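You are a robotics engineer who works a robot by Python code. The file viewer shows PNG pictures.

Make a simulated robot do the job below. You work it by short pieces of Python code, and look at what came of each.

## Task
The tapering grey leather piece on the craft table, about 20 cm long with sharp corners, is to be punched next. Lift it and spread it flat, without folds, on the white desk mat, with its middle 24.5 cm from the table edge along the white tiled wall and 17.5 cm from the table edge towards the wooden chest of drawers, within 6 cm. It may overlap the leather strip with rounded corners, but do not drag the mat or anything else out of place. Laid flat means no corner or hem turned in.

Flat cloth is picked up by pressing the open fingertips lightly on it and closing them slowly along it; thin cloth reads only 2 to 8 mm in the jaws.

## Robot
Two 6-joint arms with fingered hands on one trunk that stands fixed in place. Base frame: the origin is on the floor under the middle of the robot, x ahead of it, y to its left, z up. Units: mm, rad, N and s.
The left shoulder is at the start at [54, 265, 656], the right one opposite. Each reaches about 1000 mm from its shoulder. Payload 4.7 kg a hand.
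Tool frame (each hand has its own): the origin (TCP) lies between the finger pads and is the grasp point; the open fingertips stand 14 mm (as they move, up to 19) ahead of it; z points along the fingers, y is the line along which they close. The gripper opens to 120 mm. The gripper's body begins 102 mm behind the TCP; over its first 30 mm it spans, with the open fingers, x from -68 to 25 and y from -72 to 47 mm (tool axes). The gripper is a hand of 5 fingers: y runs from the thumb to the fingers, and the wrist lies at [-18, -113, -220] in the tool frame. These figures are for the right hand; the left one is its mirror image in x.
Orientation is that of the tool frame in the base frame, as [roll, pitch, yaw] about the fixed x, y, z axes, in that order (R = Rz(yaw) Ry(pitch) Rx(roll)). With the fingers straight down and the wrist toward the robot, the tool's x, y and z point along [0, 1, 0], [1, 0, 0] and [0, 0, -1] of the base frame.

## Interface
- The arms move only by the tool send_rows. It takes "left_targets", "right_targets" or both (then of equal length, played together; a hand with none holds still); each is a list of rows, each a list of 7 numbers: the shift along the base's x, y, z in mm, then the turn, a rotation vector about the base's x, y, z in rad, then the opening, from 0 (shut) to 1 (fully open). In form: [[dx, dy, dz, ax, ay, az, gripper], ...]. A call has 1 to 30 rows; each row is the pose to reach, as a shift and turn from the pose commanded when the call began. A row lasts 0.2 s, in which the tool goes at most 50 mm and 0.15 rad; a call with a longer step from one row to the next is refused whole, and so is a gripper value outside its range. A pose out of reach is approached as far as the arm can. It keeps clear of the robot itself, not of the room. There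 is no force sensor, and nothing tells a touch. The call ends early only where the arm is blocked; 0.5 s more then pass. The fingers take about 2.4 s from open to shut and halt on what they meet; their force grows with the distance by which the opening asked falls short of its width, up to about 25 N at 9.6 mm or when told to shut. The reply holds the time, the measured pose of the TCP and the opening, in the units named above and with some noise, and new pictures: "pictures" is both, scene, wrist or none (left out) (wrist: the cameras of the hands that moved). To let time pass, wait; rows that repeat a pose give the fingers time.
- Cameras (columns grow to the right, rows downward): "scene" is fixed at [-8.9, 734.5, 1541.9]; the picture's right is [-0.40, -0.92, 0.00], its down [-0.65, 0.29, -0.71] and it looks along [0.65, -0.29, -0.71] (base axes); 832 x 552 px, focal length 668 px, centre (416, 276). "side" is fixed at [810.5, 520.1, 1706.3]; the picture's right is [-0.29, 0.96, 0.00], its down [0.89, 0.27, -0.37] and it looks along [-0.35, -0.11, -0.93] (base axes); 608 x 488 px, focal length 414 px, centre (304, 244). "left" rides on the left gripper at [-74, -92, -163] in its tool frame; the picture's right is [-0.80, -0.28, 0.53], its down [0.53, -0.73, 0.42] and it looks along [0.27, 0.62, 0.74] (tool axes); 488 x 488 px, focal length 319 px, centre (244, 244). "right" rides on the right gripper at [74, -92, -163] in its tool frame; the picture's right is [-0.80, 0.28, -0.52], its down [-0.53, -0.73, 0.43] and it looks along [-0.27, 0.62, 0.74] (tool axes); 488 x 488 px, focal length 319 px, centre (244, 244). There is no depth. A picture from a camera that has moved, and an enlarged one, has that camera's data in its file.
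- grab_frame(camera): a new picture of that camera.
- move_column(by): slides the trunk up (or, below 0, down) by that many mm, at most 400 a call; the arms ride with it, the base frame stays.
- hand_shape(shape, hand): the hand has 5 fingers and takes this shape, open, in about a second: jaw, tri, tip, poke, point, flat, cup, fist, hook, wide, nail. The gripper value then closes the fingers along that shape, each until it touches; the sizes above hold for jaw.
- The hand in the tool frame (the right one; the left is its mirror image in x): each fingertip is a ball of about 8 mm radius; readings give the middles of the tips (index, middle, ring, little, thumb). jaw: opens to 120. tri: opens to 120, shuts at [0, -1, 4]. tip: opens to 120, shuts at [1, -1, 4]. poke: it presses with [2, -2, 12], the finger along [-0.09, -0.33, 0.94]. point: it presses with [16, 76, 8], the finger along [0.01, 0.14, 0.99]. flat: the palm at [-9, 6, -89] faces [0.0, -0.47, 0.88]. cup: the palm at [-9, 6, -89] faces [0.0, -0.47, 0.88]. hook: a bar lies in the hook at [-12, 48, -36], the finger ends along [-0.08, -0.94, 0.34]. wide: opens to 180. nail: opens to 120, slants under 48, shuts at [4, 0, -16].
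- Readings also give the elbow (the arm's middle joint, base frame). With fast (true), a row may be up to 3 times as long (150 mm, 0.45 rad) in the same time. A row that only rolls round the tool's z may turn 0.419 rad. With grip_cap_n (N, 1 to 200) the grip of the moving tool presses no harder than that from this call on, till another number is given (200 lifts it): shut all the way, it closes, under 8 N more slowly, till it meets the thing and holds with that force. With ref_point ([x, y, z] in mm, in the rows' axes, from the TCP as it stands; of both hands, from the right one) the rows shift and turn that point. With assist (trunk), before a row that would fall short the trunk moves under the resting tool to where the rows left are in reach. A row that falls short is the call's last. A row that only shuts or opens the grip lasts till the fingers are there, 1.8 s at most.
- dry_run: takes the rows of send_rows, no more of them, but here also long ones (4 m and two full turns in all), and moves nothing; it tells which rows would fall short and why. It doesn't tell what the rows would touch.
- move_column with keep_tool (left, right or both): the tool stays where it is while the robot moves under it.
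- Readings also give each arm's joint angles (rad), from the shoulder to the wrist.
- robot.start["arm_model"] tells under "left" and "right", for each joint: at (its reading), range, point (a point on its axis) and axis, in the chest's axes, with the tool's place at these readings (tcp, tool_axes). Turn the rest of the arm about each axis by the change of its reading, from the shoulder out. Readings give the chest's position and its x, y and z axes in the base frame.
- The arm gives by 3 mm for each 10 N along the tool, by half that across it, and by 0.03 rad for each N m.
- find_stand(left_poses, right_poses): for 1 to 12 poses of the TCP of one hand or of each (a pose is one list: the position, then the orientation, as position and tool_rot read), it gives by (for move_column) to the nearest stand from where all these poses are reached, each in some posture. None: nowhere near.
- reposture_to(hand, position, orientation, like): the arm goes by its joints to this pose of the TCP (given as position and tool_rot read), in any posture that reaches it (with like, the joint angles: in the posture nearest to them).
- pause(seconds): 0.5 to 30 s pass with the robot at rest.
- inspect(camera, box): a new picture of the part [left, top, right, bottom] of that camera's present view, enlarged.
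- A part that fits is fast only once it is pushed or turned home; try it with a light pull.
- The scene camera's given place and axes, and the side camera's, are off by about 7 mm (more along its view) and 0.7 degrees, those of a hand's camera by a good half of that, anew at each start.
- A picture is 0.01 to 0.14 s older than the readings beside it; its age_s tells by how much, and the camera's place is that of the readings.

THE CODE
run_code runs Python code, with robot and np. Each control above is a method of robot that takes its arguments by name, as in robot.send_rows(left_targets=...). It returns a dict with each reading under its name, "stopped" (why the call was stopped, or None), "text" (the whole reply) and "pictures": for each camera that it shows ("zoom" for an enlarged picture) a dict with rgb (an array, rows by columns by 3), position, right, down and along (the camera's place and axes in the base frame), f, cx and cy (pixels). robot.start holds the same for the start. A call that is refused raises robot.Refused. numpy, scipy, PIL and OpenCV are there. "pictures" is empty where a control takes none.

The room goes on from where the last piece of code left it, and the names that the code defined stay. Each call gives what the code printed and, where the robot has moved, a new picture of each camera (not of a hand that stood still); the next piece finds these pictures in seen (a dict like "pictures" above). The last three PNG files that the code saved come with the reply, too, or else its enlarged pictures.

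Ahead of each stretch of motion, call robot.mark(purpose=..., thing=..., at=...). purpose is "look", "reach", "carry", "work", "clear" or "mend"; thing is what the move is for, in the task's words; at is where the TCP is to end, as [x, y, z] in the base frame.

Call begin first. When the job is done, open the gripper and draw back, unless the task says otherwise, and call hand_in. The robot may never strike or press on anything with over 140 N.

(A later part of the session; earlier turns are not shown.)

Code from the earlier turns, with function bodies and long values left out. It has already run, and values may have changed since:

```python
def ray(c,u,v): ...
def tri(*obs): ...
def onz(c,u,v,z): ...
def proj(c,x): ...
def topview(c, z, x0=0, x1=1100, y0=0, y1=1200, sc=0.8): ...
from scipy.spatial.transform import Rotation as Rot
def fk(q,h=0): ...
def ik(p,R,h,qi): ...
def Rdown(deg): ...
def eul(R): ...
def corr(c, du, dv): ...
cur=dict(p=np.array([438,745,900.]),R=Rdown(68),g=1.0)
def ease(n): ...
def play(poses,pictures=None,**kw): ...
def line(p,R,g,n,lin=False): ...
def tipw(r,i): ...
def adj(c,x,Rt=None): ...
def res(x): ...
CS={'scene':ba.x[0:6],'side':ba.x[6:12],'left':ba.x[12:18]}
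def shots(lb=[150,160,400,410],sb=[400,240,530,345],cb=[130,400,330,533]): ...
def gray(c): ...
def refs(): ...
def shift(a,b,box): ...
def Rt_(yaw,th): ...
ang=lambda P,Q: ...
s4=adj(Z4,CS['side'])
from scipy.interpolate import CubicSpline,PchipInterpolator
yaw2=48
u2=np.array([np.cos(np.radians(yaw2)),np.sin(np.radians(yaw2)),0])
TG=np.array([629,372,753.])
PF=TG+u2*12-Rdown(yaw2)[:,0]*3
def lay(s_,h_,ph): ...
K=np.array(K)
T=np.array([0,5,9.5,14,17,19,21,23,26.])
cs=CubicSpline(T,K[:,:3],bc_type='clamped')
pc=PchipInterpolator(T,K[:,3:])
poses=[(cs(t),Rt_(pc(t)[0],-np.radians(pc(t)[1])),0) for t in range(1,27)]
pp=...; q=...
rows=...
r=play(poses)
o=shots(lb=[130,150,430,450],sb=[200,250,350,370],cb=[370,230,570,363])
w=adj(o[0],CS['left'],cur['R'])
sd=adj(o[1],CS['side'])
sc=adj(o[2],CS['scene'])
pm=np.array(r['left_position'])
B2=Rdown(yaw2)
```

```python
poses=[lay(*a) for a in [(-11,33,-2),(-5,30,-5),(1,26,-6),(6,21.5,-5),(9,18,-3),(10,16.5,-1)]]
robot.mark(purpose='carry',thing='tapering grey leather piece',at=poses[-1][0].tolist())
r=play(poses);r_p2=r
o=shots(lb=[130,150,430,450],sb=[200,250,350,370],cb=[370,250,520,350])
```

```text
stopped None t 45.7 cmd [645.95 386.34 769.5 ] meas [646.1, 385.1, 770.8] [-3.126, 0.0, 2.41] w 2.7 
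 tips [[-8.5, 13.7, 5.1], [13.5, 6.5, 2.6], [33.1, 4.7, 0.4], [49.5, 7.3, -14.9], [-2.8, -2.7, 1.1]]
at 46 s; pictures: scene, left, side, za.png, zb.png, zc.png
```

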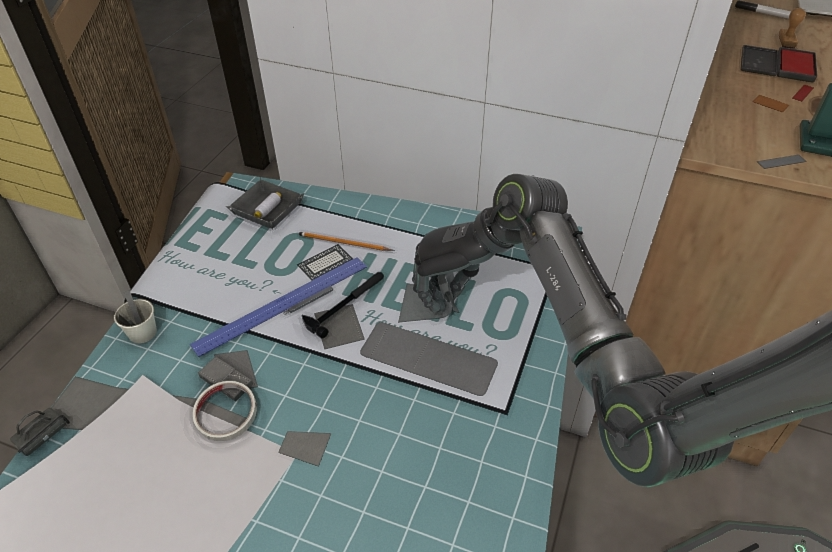

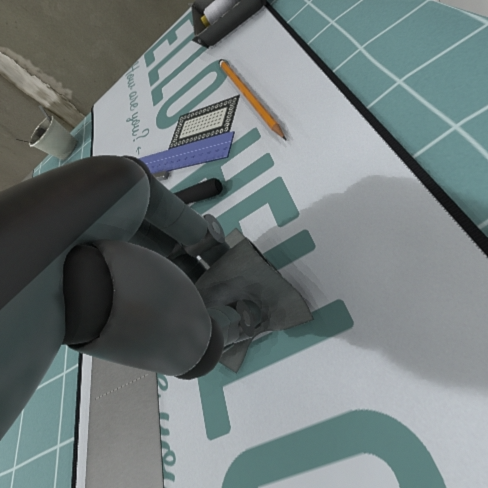

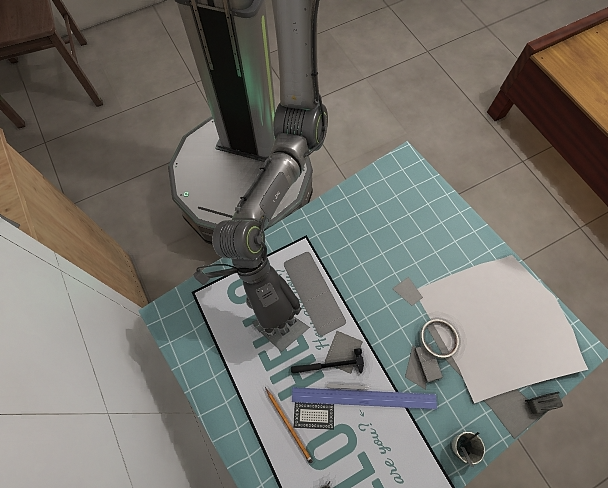

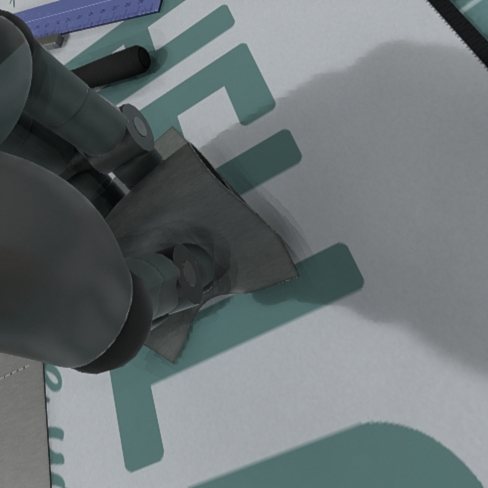

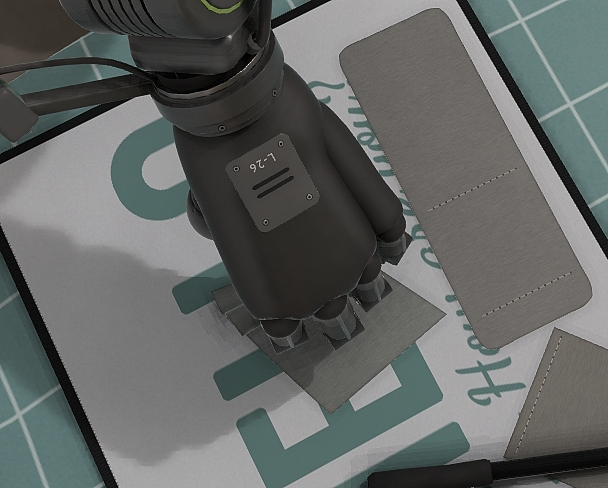

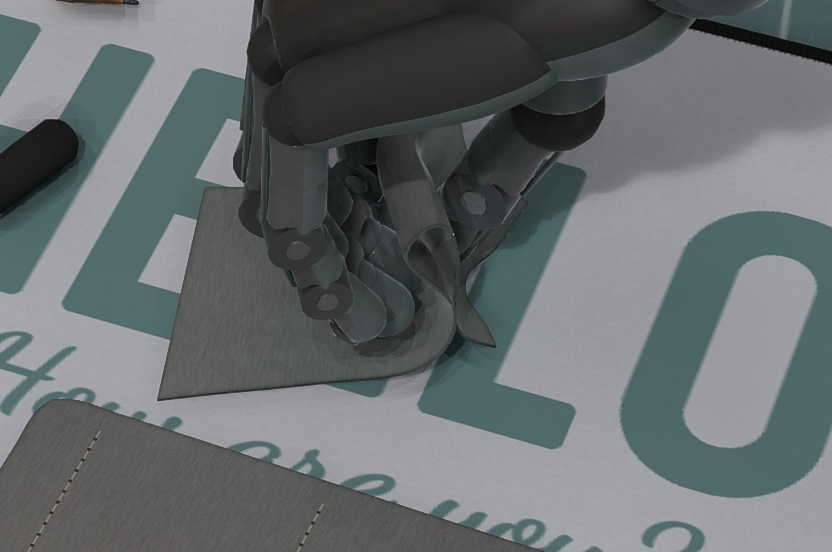

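```python
gs=[.06,.13,.21,.3,.39,.48,.57,.66,.75,.84]
poses=[(PF+u2*(10-28*a)+[0,0,16.5],Rt_(yaw2,.017-.03*a),g) for a,g in zip(ease(10),gs)]
robot.mark(purpose='work',thing='tapering grey leather piece',at=poses[-1][0].tolist())
r=play(poses);r_p3=r
o=shots(lb=[130,150,468,488],sb=[200,240,350,360],cb=[370,240,550,360])
```

```text
stopped None t 48.2 cmd [627.21 365.53 769.5 ] meas [627.5, 363.8, 770.2] [3.133, -0.002, 2.412] w 63.2 
 tips [[-6.7, 41.9, 5.2], [13.1, 42.5, 5.5], [33.4, 43.3, 0.7], [50.1, 43.6, -13.7], [0.0, -42.2, 3.6]]
at 49 s; pictures: scene, left, side, za.png, zb.png, zc.png
```

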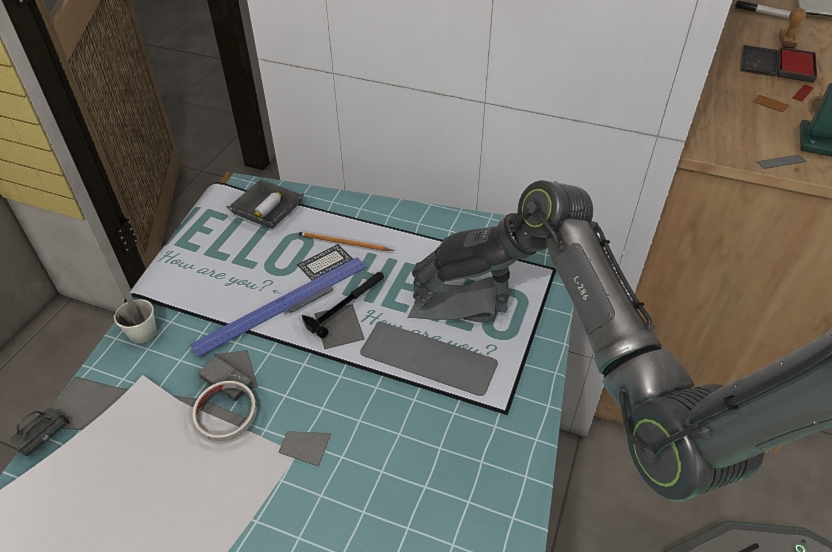

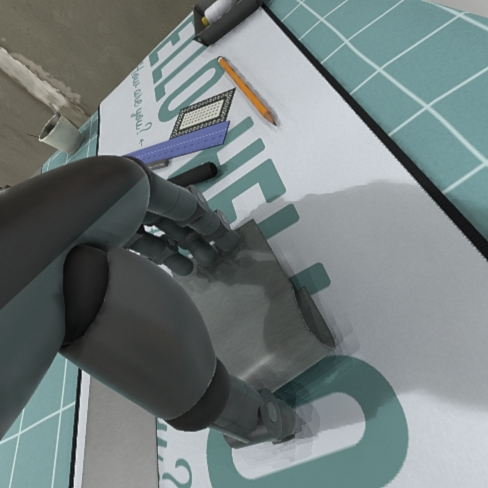

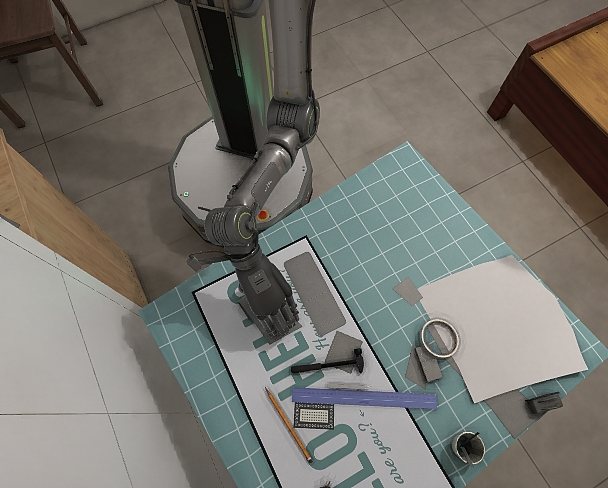

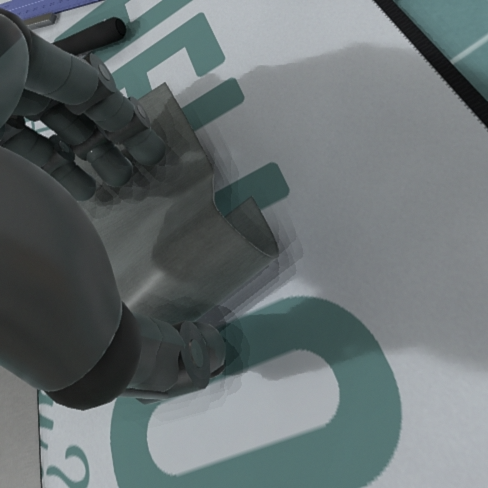

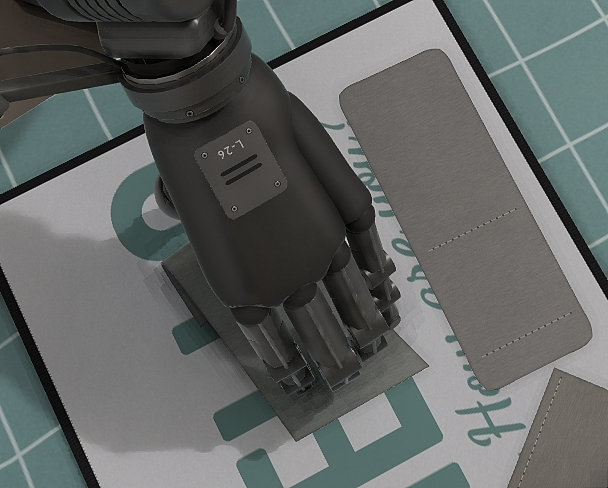

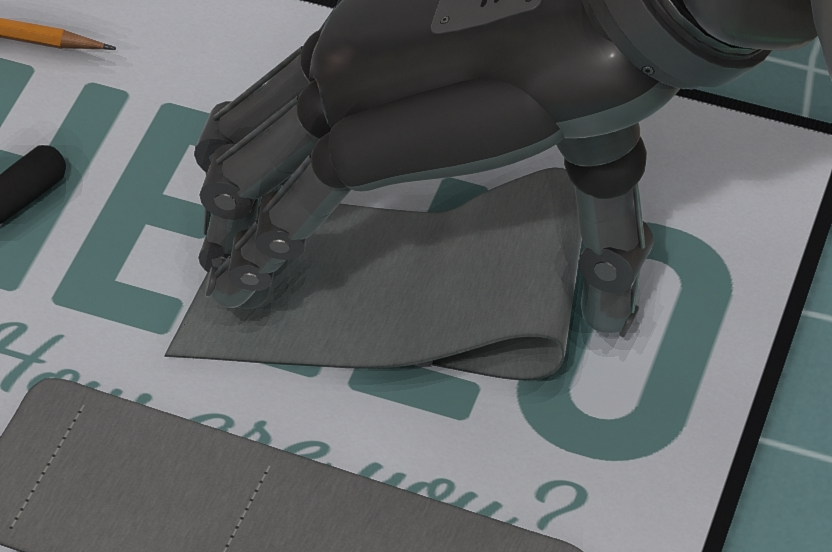

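```python
o=shots(lb=[170,190,370,390],sb=[220,270,330,358],cb=[385,255,525,348])
```

```text
at 50 s; pictures: za.png, zb.png, zc.png
```

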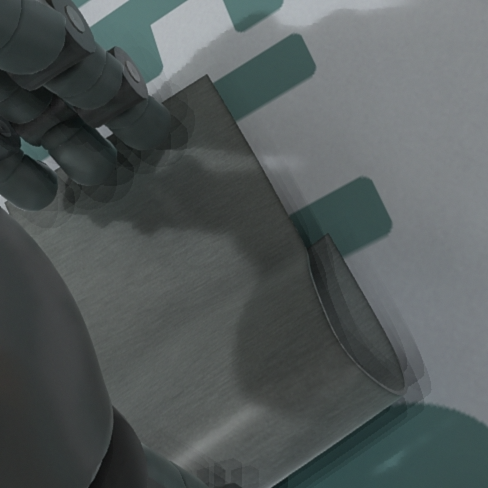

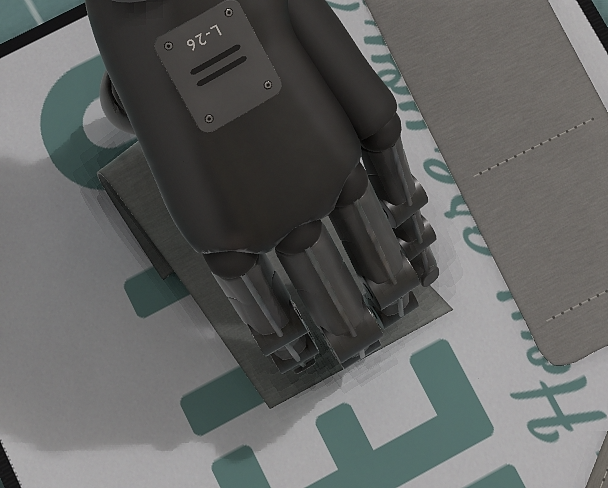

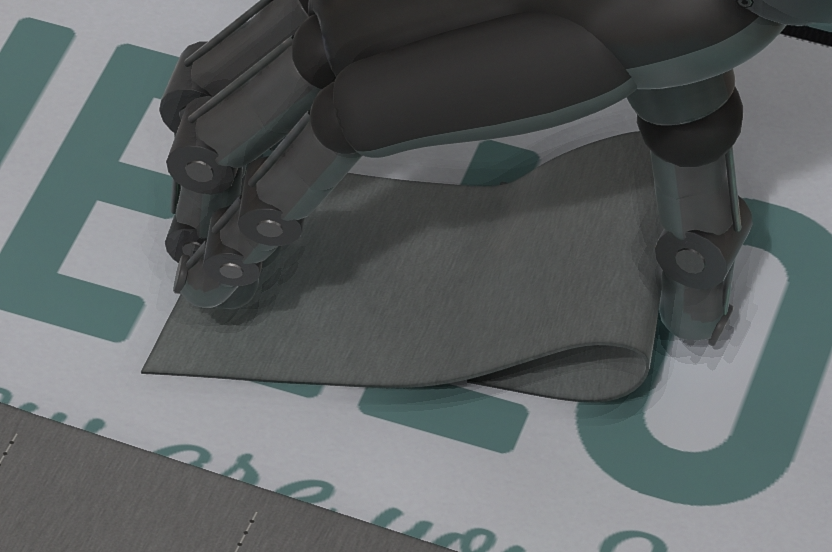

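```python
w=adj(o[0],CS['left'],cur['R']);sd=adj(o[1],CS['side']);sc=adj(o[2],CS['scene'])
rel=lambda x:(B2.T@(np.array(x)-TG))*[1,1,-1]
for k,ob in {'B':[(sd,453,310),(sc,141,373)],'A':[(sd,271,407),(w,207,75)],'D':[(w,328,235),(sd,168,281)],'apexR':[(w,403,388),(sd,98,173)]}.items():
    x,e=tri(*ob);print(k,x,e,'lat,s,h',rel(x))
print('C?',rel(onz(sc,468,382,753.5)),'apexL',rel(onz(sc,650,365,761)))
for a in [(400,393),(470,386),(556,347)]:print('hammer',rel(onz(s4,*a,762)))
print('mat near edge',rel([635.8,184.5,753]),rel([417.4,405.8,753]),'strip',rel([501,373,753]),rel([646,507,753]))
print('tcp',rel(cur['p']))
```

```text
B [637.11 460.06 753.28] [0.5, 0.5] lat,s,h [52.9  70.87  0.28]
A [696.52 400.22 754.44] [0.3, 0.3] lat,s,h [-31.29  66.15   1.44]
D [659.81 341.85 752.09] [0.2, 0.2] lat,s,h [-43.08  -1.79  -0.91]
apexR [630.15 302.6  774.72] [0.7, 0.7] lat,s,h [-47.29 -50.8   21.72]
C? [ 29.96 -12.37   0.5 ] apexL [ 16.07 -57.9    8.  ]
hammer [-16.71 141.04   9.  ]
hammer [ 43.27 169.66   9.  ]
hammer [133.07 181.55   9.  ]
mat near edge [-130.52 -134.79   -0.  ] [ 179.87 -116.47   -0.  ] strip [ 95.79 -84.91  -0.  ] [ 77.7 111.7  -0. ]
tcp [-3.  -6.  16.5]
at 50 s; pictures: none, as the robot has not moved
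```

```python
from scipy.optimize import minimize
n=40;ds=197/n
def nodes(th,xf): return xf-np.r_[0,np.cumsum(np.cos(th))]*ds,np.r_[0,np.cumsum(np.sin(th))]*ds
def solve(th,xf,Lg,mu,xp,Np):
    Bs=Lg**3;k=400.
    def f(th):
        x,z=nodes(th,xf);d=np.diff(np.r_[0,th])
        E=Bs/2*np.sum(d*d)/ds+ds*z.sum();gx=np.zeros(n+1);gz=np.full(n+1,ds)
        pen=np.minimum(z,0);E+=k/2*np.sum(pen**2);gz+=k*pen
        dx=x-xp;sq=np.sqrt(dx*dx+.02**2);E+=mu*np.sum(Np*sq);gx+=mu*Np*dx/sq
        DX=x[:24,None]-x[None,32:];DZ=z[:24,None]-z[None,32:]
        wgt=np.exp(-DX**2/20)*(th[-1]>2);p=np.minimum(DZ-1.5,0);E+=10*np.sum(wgt*p*p)
        g=20*wgt*p;gz[:24]+=g.sum(1);gz[32:]-=g.sum(0);g=10*wgt*p*p*(-DX/10);gx[:24]+=g.sum(1);gx[32:]-=g.sum(0)
        cx=np.cumsum(gx[::-1])[::-1][1:];cz=np.cumsum(gz[::-1])[::-1][1:]
        G=ds*(np.sin(th)*cx+np.cos(th)*cz)+Bs/ds*(d-np.r_[d[1:],0])
        return E,G
    th=minimize(f,th,jac=True,method='BFGS',options=dict(maxiter=300,gtol=1e-1)).x
    x,z=nodes(th,xf);return th,x,z,-k*np.minimum(z,0)
for Lg in (22,28):
  for mu in (.4,.8,1.2):
    sarr=(np.arange(n)+.5)*ds
    th=np.interp(sarr,[0,70,105,122,150,165,197],[0,0,.4,0,-np.pi-.1,-np.pi,-np.pi])
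    x,z=nodes(th,68);Np=np.r_[np.zeros(n-4),np.full(5,20.)]
    for it in range(4):th,x,z,N_=solve(th,68,Lg,mu,x,Np);Np=N_*(np.arange(n+1)>25)
    out=[f'H{z.max():.0f} apex{x.min():.0f} edge{x[-1]:.0f}']
    for xf in np.arange(70,200,3):
        for it in range(2):
            th2,x2,z2,N_=solve(th,xf,Lg,mu,x,Np);Np=N_*(np.arange(n+1)>25)
        th,x,z=th2,x2,z2
        if (xf-70)%15==0:out.append(f'{xf-68}:H{z.max():.0f},a{x.min():.0f},e{x[-1]:.0f}')
        if z.max()<3:out.append(f'flat at {xf-68}');break
    print(Lg,mu,*out)
```

```text
22 0.4 H19 apex-60 edge-5 2:H20,a-59,e-5 17:H20,a-51,e-5 32:H20,a-44,e-5 47:H20,a-36,e-5 62:H20,a-29,e-5 77:H21,a-20,e-5 flat at 86
22 0.8 H19 apex-60 edge-5 2:H20,a-59,e-5 17:H20,a-51,e-5 32:H20,a-44,e-5 47:H20,a-36,e-5 62:H20,a-29,e-5 77:H21,a-20,e-5 92:H25,a-9,e-5 flat at 101
22 1.2 H19 apex-60 edge-5 2:H20,a-59,e-5 17:H20,a-51,e-5 32:H20,a-44,e-5 47:H20,a-36,e-5 62:H20,a-29,e-5 77:H21,a-20,e-5 92:H25,a-9,e-5 107:H27,a-5,e-5 flat at 110
28 0.4 H25 apex-57 edge-5 2:H25,a-56,e-5 17:H25,a-49,e-5 32:H25,a-41,e-5 47:H25,a-34,e-5 62:H26,a-26,e-5 77:H0,a-52,e-52 flat at 77
28 0.8 H25 apex-57 edge-5 2:H25,a-56,e-5 17:H25,a-49,e-5 32:H25,a-41,e-5 47:H25,a-34,e-5 62:H26,a-26,e-5 77:H32,a-13,e-5 92:H0,a-37,e-37 flat at 92
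28 1.2 H25 apex-57 edge-5 2:H25,a-56,e-5 17:H25,a-49,e-5 32:H25,a-41,e-5 47:H25,a-34,e-5 62:H26,a-26,e-5 77:H32,a-13,e-5 92:H30,a-6,e-5 flat at 101
at 50 s; pictures: none, as the robot has not moved
```

```python
yaw3=59;B3=Rdown(yaw3);u3=B3[:,1];Q0=TG-2*B2[:,0]
rel3=lambda x:(B3.T@(np.array(x)-Q0))*[1,1,-1]
def fpose(sf,zb,tilt,g,yaw=yaw3,lat=0):
    R=Rt_(yaw,np.radians(tilt));c=Q0+u3*sf+B3[:,0]*lat;c[2]=zb
    return (c-R@np.array([3,g*60+8.5,5.]),R,g)
print(rel3(cur['p']+cur['R']@[3,59,5]))
mat0=robot.inspect(camera='scene',box=[440,230,640,430])['pictures']['zoom']
poses=[fpose(52,767,4,.84,50,-7),fpose(51,770,9,.84,52,-5),fpose(50,771,13,.79,55,-3),fpose(49,771,14,.72,57,-1),fpose(48,769,14,.66,59),fpose(47,766,13,.625),fpose(47,763,12,.625),fpose(47,760.5,12,.625),fpose(47,758.8,12,.625),
       fpose(50,758.8,12,.625),fpose(55,758.8,12,.625),fpose(61,758.8,12,.625)]
robot.mark(purpose='mend',thing='tapering grey leather piece',at=poses[-1][0].tolist())
r=play(poses);r_m1=r
for i in (0,1,4): print(rel3(tipw(r,i)))
mat1=robot.inspect(camera='scene',box=[440,230,640,430])['pictures']['zoom']
def matshift():
    m=robot.inspect(camera='scene',box=[440,230,640,430])['pictures']['zoom']
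    c=proj(mat0,[425,405,748]).astype(int);return shift(mat0,m,(c[0]-40,c[1]-50,c[0]+20,min(c[1]+25,548)))
print('mat corner shift px',matshift())
o=shots(lb=[150,160,400,410],sb=[220,270,330,358],cb=[360,245,530,358])
```

```text
[-8.16 52.47 12.27]
stopped None t 52.6 cmd [641.84 383.73 773.25] meas [642.4, 381.4, 776.7] [-2.936, 0.005, 2.597] w 75.1 
 tips [[-7.0, 45.8, 5.5], [13.4, 44.5, 5.3], [32.8, 47.3, 0.4], [50.8, 49.4, -14.0], [0.4, -47.4, 4.3]]
[-11.91  59.03   9.  ]
[ 8.5  57.87  9.36]
[ -4.09 -31.94  29.17]
mat corner shift px [-0.   -0.04]
at 53 s; pictures: scene, left, side, za.png, zb.png, zc.png
```

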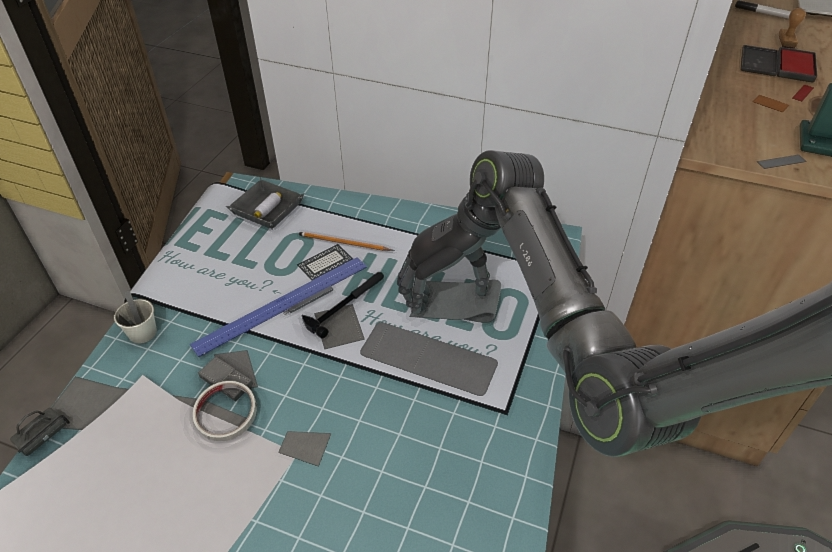

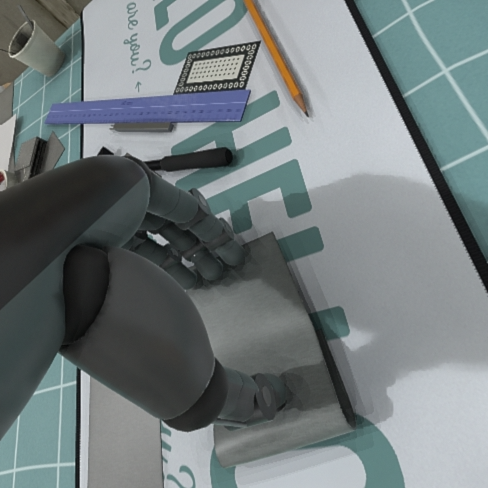

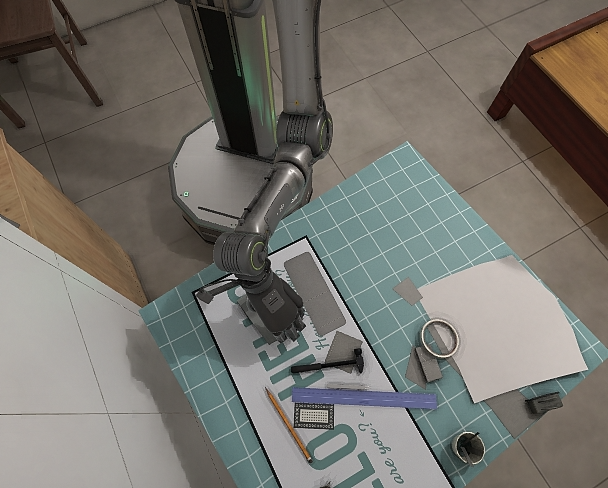

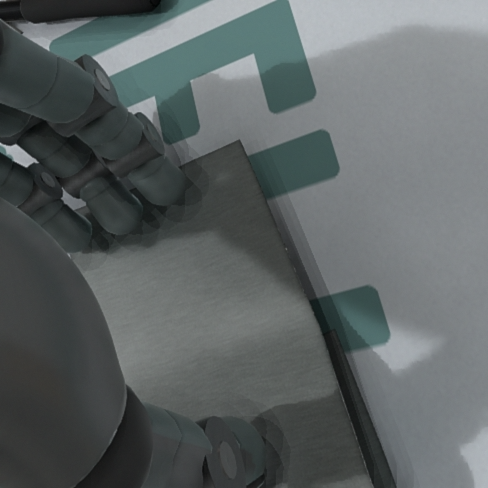

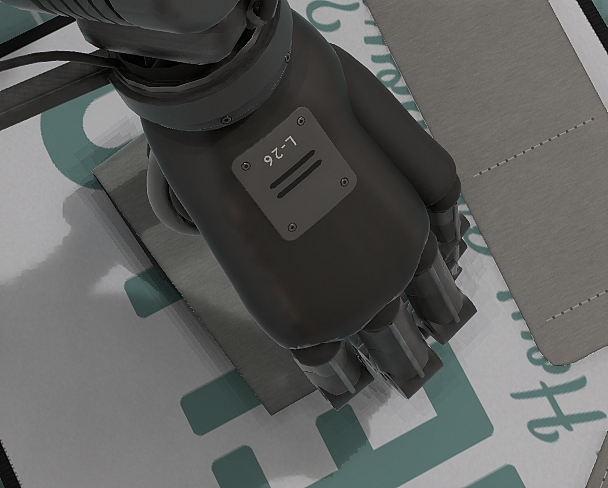

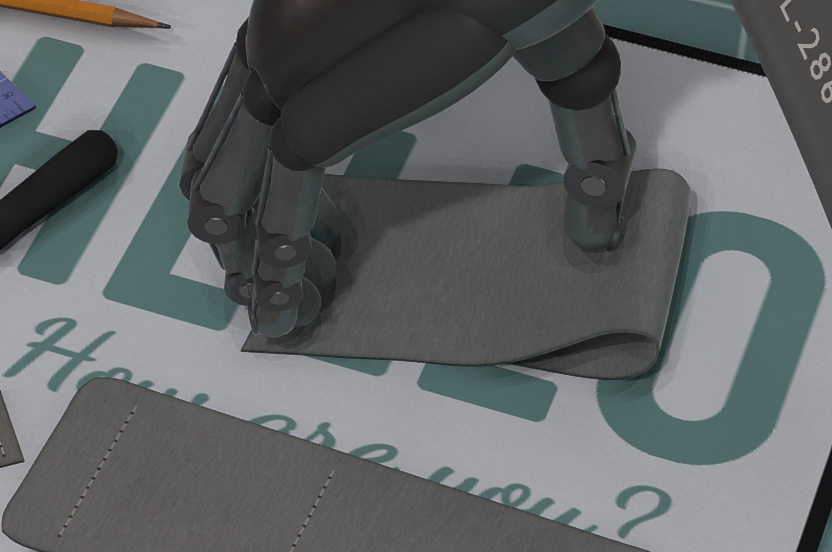

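```python
def tpose(st,zb,tilt,g,yaw=yaw3,lat=-2):
    R=Rt_(yaw,np.radians(tilt));c=Q0+u3*st+B3[:,0]*lat;c[2]=zb
    return (c-R@np.array([0,-(g*60+9),3.3]),R,g)
poses=[tpose(-31,787,12,.625),tpose(-27,787,10,.56),tpose(-20,785,7,.47),tpose(-12,782,3,.39),tpose(-4,777,-1,.33),tpose(1,772,-4,.33),tpose(4,767,-5,.33),tpose(5,763,-5,.33),tpose(5,760.5,-5,.33),tpose(5,759.3,-5,.33),
       tpose(8,759.3,-5,.33),tpose(14,759.3,-5,.33),tpose(20,759.3,-5,.33),tpose(25,759.3,-5,.33)]
for p,R,g in poses: print(rel3(p+R@[3,g*60+8.5,5]).round(),end=' ')
robot.mark(purpose='mend',thing='tapering grey leather piece',at=poses[-1][0].tolist())
r=play(poses);r_m2=r
for i in (0,1,4): print(rel3(tipw(r,i)))
print('mat corner shift px',matshift())
o=shots(lb=[150,160,450,460],sb=[220,270,330,358],cb=[360,245,530,358])
```

```text
[ 1. 59. 13.] [ 1. 56. 18.] [ 1. 53. 21.] [ 1. 52. 24.] [ 1. 53. 23.] [ 1. 58. 21.] [ 1. 61. 17.] [ 1. 62. 13.] [ 1. 62. 11.] [ 1. 62. 10.] [ 1. 65. 10.] [ 1. 71. 10.] [ 1. 77. 10.] [ 1. 82. 10.] stopped None t 56.3 cmd [659.71 415.41 765.1 ] meas [658.1, 411.0, 769.1] [3.072, -0.001, 2.596] w 40.3 
 tips [[-6.9, 27.8, 5.3], [13.2, 28.0, 4.7], [32.7, 28.4, -0.4], [50.3, 31.8, -14.6], [1.4, -35.4, 4.7]]
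[-9.92 76.87 12.74]
[10.18 77.12 13.37]
[-1.33 13.82  8.95]
mat corner shift px [-0.02 -0.03]
at 57 s; pictures: scene, left, side, za.png, zb.png, zc.png
```

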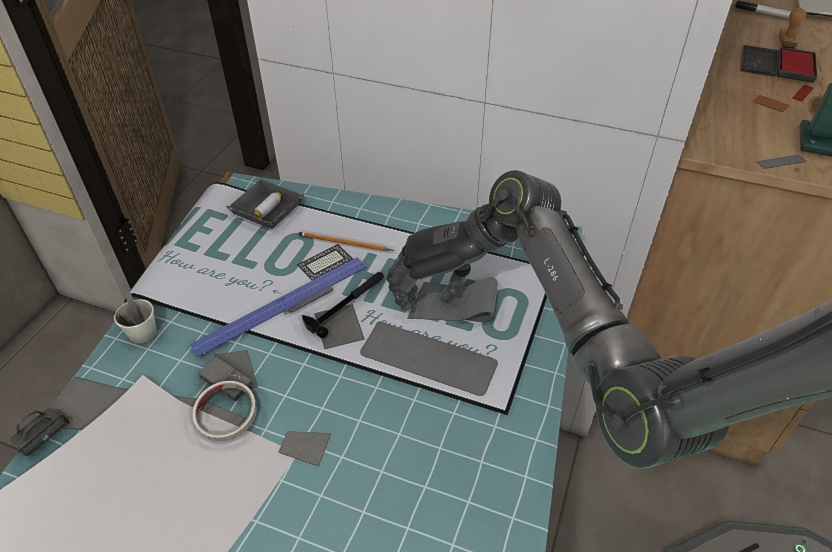

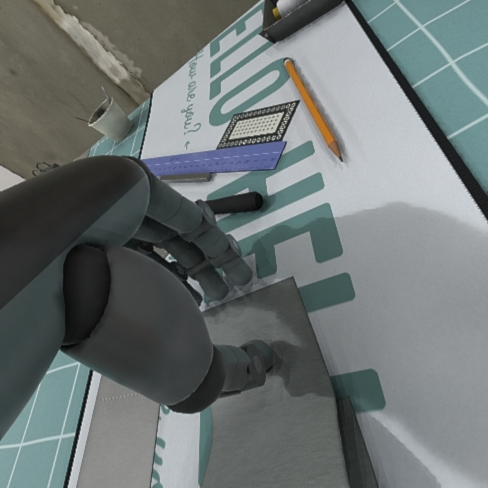

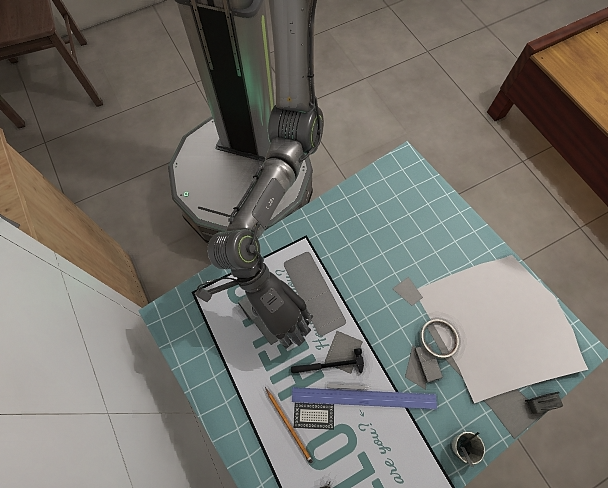

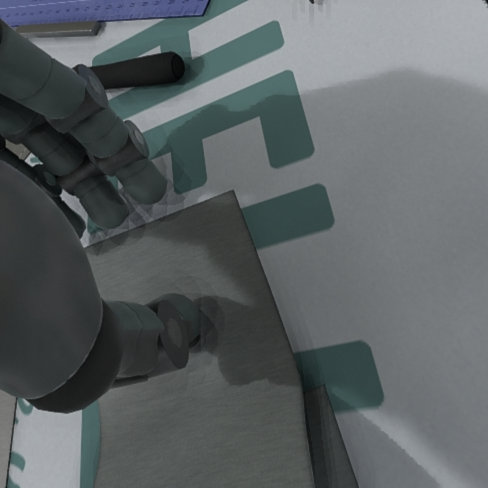

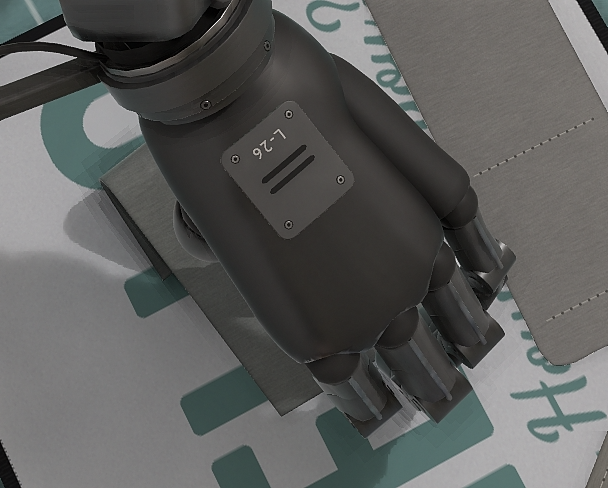

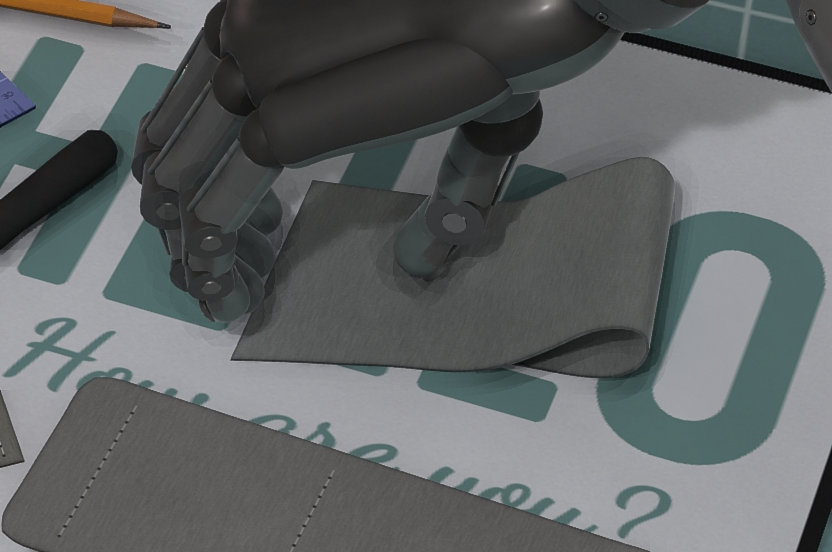

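```python
poses=[tpose(25,760.6,-5,.33),tpose(27,760.8,-5,.33),tpose(31,760.8,-5,.33),tpose(35,760.8,-5,.33)]
robot.mark(purpose='mend',thing='tapering grey leather piece',at=poses[-1][0].tolist())
r=play(poses);r_m3=r
for i in (0,1,4): print(rel3(tipw(r,i)))
print('mat corner shift px',matshift())
o=shots(lb=[150,160,450,460],sb=[220,270,330,358],cb=[360,245,530,358])
```

```text
stopped None t 58.1 cmd [664.86 423.98 766.6 ] meas [665.1, 422.9, 769.4] [3.06, -0.003, 2.599] w 38.1 
 tips [[-6.9, 27.8, 5.3], [13.2, 28.0, 4.7], [32.7, 28.4, -0.4], [50.3, 31.8, -14.6], [-0.5, -26.0, 3.1]]
[-9.7  90.73 13.36]
[10.4  90.91 14.04]
[-3.21 36.94 11.19]
mat corner shift px [-0.01 -0.03]
at 58 s; pictures: scene, left, side, za.png, zb.png, zc.png
```

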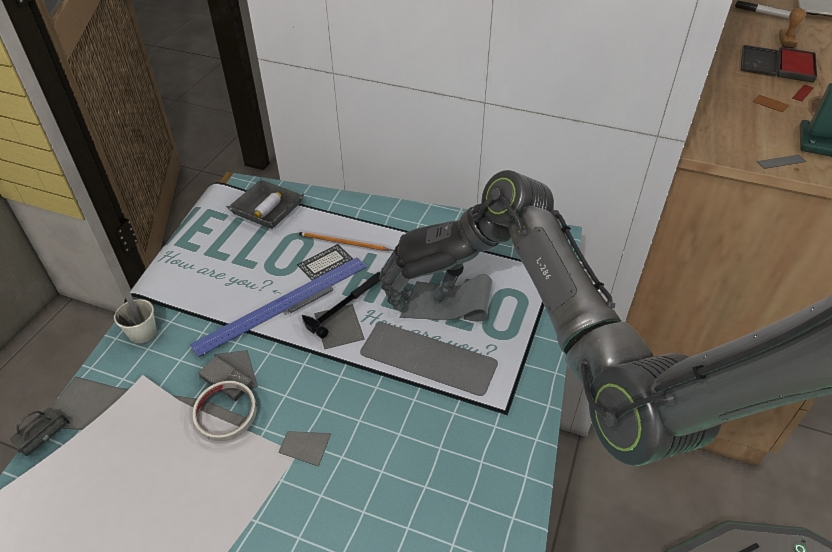

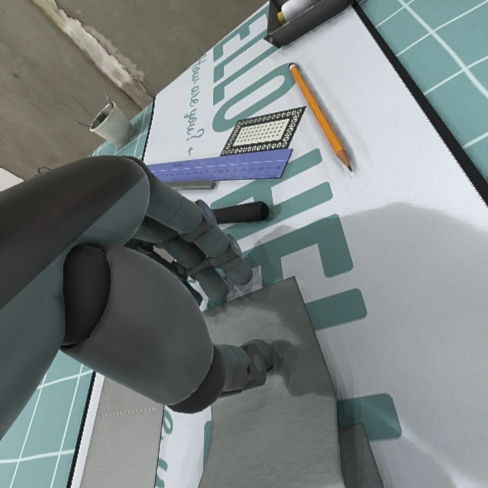

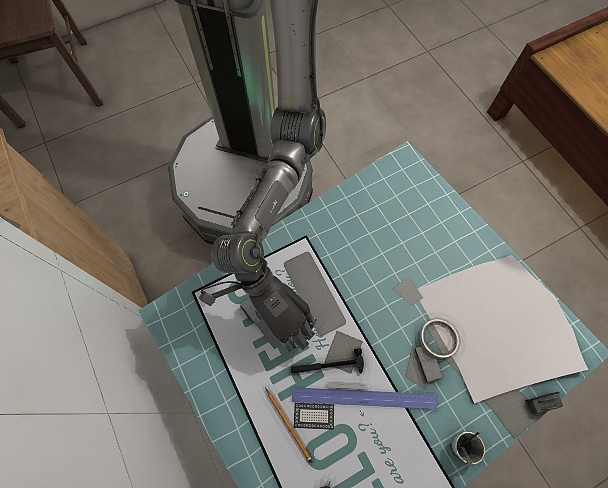

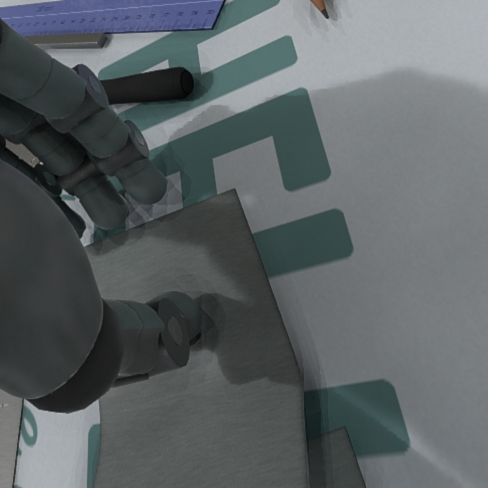

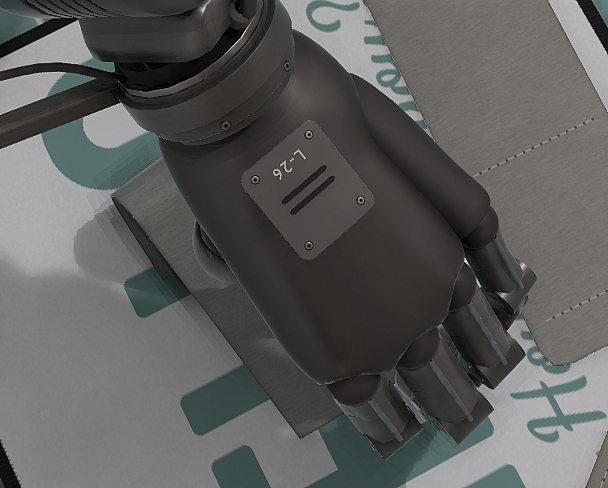

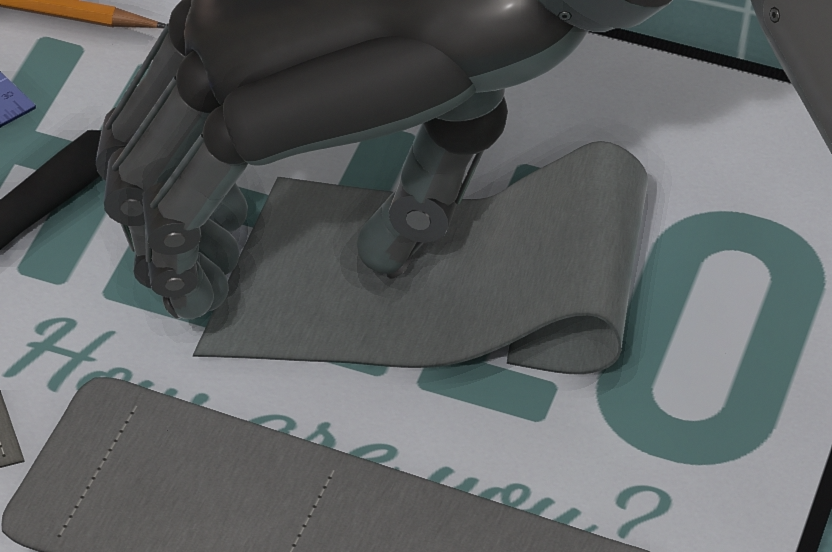

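```python
poses=[tpose(35+34*a,760.8,-5-1*a,.33,lat=-2+3*a) for a in ease(7)]
robot.mark(purpose='mend',thing='tapering grey leather piece',at=poses[-1][0].tolist())
r=play(poses);r_m4=r
for i in (0,1,4): print(rel3(tipw(r,i)))
print('mat corner shift px',matshift())
o=shots(lb=[150,160,478,488],sb=[220,280,330,368],cb=[350,245,520,358])
```

```text
stopped None t 60.1 cmd [679.74 454.58 767.09] meas [680.3, 454.0, 770.0] [3.044, -0.003, 2.595] w 38.1 
 tips [[-6.9, 27.8, 5.3], [13.2, 28.0, 4.7], [32.7, 28.4, -0.4], [50.3, 31.8, -14.6], [1.4, -28.4, 4.0]]
[ -6.82 125.24  14.41]
[ 13.27 125.49  15.09]
[ 1.8  69.22 10.26]
mat corner shift px [-0.01 -0.03]
at 60 s; pictures: scene, left, side, za.png, zb.png, zc.png
```

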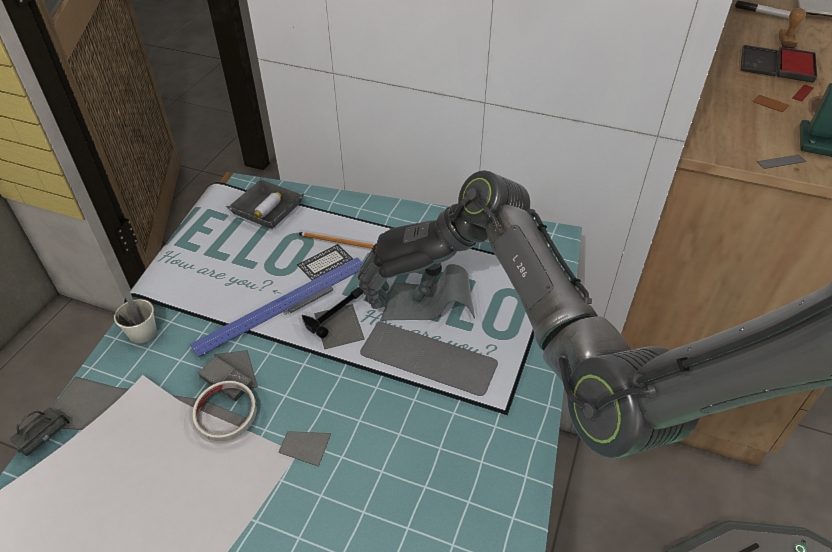

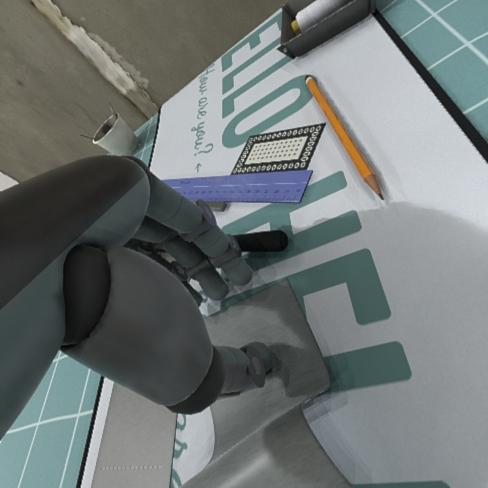

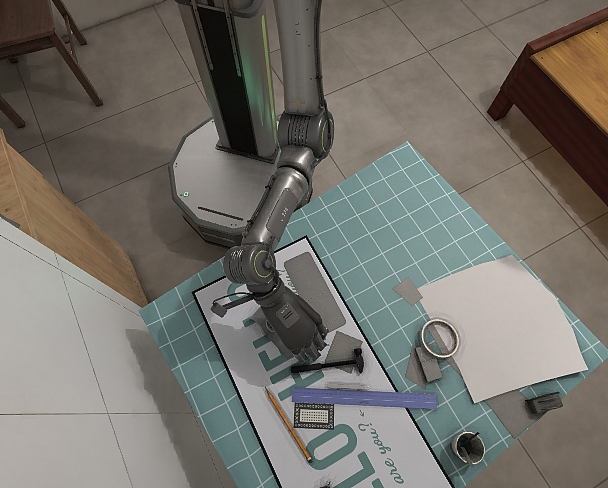

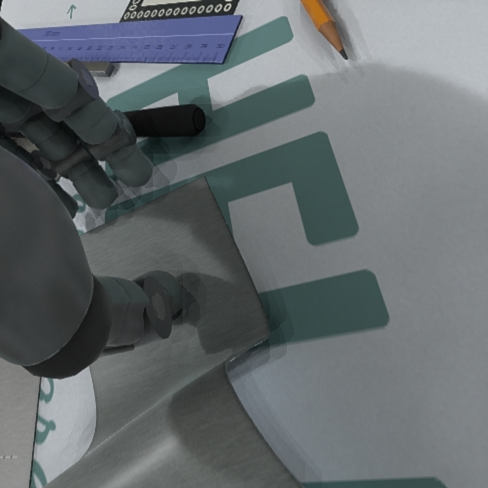

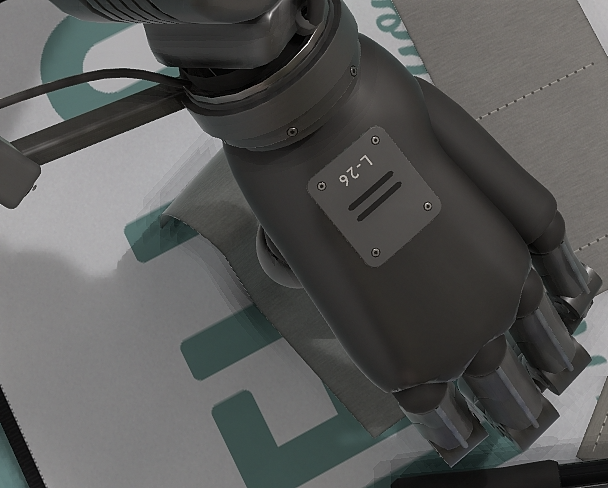

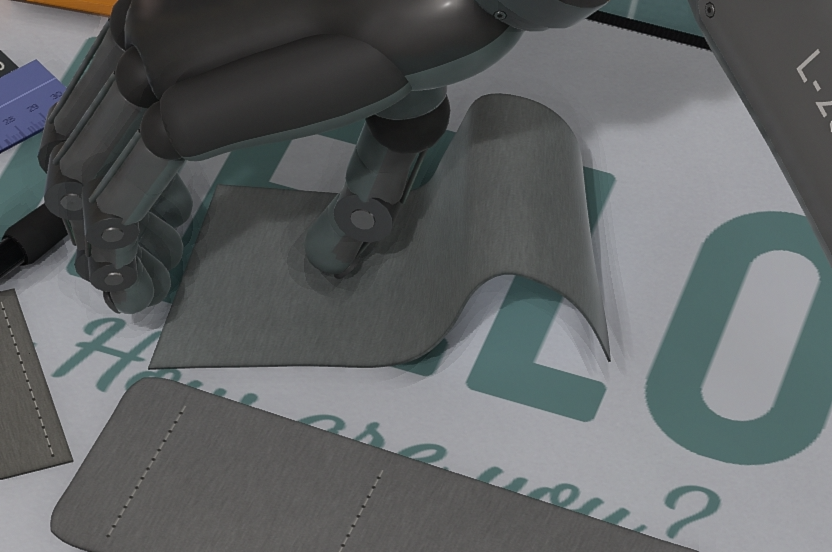

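```python
w=adj(o[0],CS['left'],cur['R']);sd=adj(o[1],CS['side']);sc=adj(o[2],CS['scene'])
for k,ob in {'A':[(sd,376,439),(w,206,178),(sc,217,184)],'hend':[(w,203,119),(sd,393,482)]}.items():
    x,e=tri(*ob);print(k,e,rel3(x))
Bp=rel3(onz(sc,149,368,753.6));Cp=rel3(onz(sc,610,361,753));print('B',Bp,'C',Cp,'D?',rel3(onz(sd,160,248,753)))
# left edge profile on the vertical plane through B and C
b=onz(sc,149,368,753.6);c=onz(sc,610,361,753);nn=np.cross(c-b,[0,0,1]);pr=[]
for uv in [(149,368),(280,367),(380,364),(420,356),(445,338),(465,305),(485,283),(512,273),(545,282),(575,303),(595,332),(610,361)]:
    p,d=ray(sc,*uv);x=p+d*((b-p)@nn)/(d@nn);pr.append(x);print(rel3(x).round(1),end=' ')
print('arc',np.linalg.norm(np.diff(pr,axis=0),axis=1).sum())
o2=shots(lb=[200,300,388,488],sb=[225,285,285,333],cb=[420,255,500,325])
```

```text
A [0.6, 1.7, 1.5] [-32.75 113.53  -0.25]
hend [2.9, 2.9] [-41.63 132.57   9.22]
B [ 51.24 124.09   0.6 ] C [ 30.3  -23.08   0.  ] D? [-48.59  -4.35  -0.  ]
[ 51.2 124.1   0.6] [45.3 82.3 -0.1] [40.8 50.4  0.5] [38.9 37.7  4.1] [37.8 29.9 12.5] [37.  23.9 28. ] [36.1 17.9 38.1] [35.   9.7 42.5] [33.5 -0.7 38.1] [ 32.1 -10.6  28. ] [ 31.1 -17.6  14.1] [ 30.3 -23.1  -0. ] arc 193.43826220854416
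at 60 s; pictures: za.png, zb.png, zc.png
```

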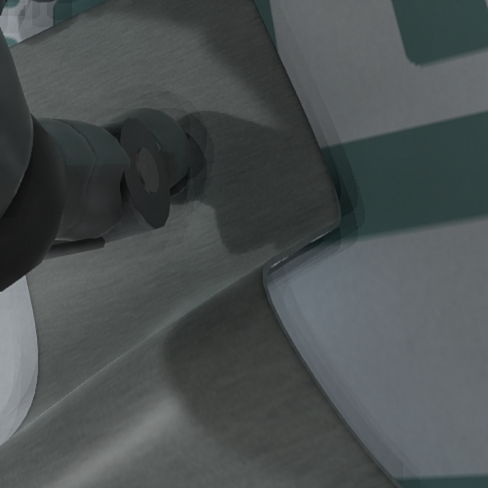

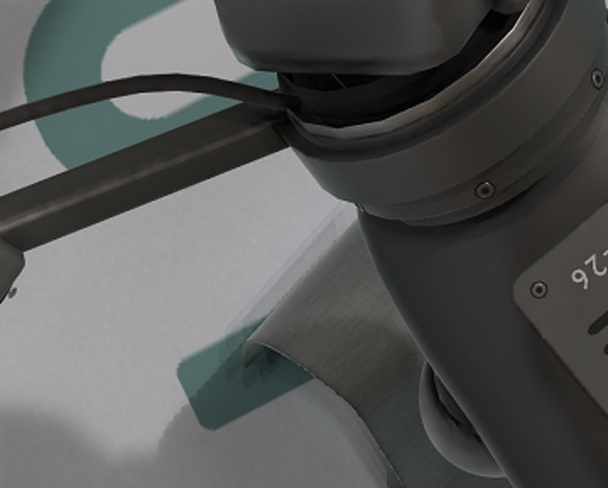

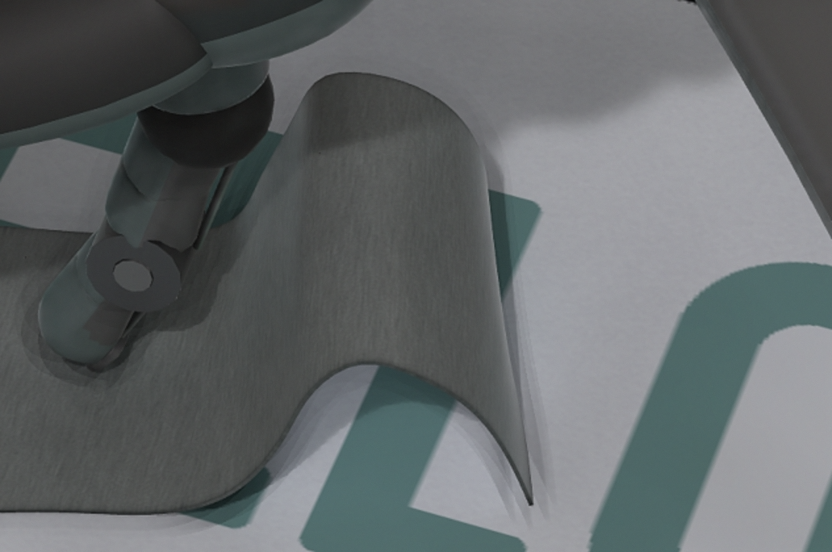

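```python
sd2=adj(o2[1],CS['side']);sc2=adj(o2[2],CS['scene']);w2=adj(o2[0],CS['left'],cur['R'])
D_=onz(sd2,245,366,753);A_=Q0+B3@np.array([-32.7,113.5,0]);print('D',rel3(D_),proj(sc2,D_))
nn=np.cross(D_-A_,[0,0,1])
for cam,pts in((sc2,[(215,232),(290,130),(320,80),(355,72),(420,88),(470,130),(488,175)]),(w2,[(300,110),(340,215),(305,243),(267,270),(275,305),(320,390),(400,487)])):
    for uv in pts:
        p,d=ray(cam,*uv);x=p+d*((A_-p)@nn)/(d@nn);print(rel3(x).round(),end=' ')
    print()
```

```text
D [-42.81 -10.6   -0.  ] [493.74 238.69]
[-38.  48.  -0.] [-39.  33.  30.] [-40.  27.  45.] [-40.  20.  47.] [-41.   7.  43.] [-42.  -4.  32.] [-43.  -8.  19.] 
[-37.  59.  17.] [-39.  36.  26.] [-40.  27.  51.] [-40.  20.  69.] [-41.  16.  71.] [-41.   8.  69.] [-42.  -1.  58.]
at 60 s; pictures: none, as the robot has not moved
```

```python
path=[(69,16,-6,.33),(68,30,-6,.33),(62,46,-6,.36),(51,58,-7,.42),(37,64,-8,.49),(22,64,-8,.55),(11,60,-8,.55),(6,54,-8,.55),(8,49,-8,.55),(13,44,-8,.55),(19,36,-8,.55),(23,27,-8,.55),(25,18,-8,.55),(25,11.5,-8,.55),(25,7.6,-8,.55)]
poses=[tpose(s_,753+h_,t_,g,lat=-2) for s_,h_,t_,g in path]
robot.mark(purpose='mend',thing='tapering grey leather piece',at=poses[-1][0].tolist())
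r=play(poses);r_m5=r
for i in (0,1,4): print(rel3(tipw(r,i)))
print('mat corner shift px',matshift())
o=shots(lb=[150,160,478,488],sb=[220,280,330,368],cb=[350,245,520,358])
```

```text
stopped None t 63.5 cmd [666.26 426.32 769.71] meas [665.3, 424.6, 772.2] [3.005, 0.002, 2.597] w 64.9 
 tips [[-6.9, 41.0, 5.6], [12.8, 40.6, 5.0], [32.8, 41.7, -0.1], [51.1, 45.3, -15.0], [0.5, -42.3, 2.5]]
[ -9.11 105.52  19.25]
[ 10.6  105.11  19.75]
[-1.43 22.6  10.96]
mat corner shift px [-0.02 -0.03]
at 63 s; pictures: scene, left, side, za.png, zb.png, zc.png
```

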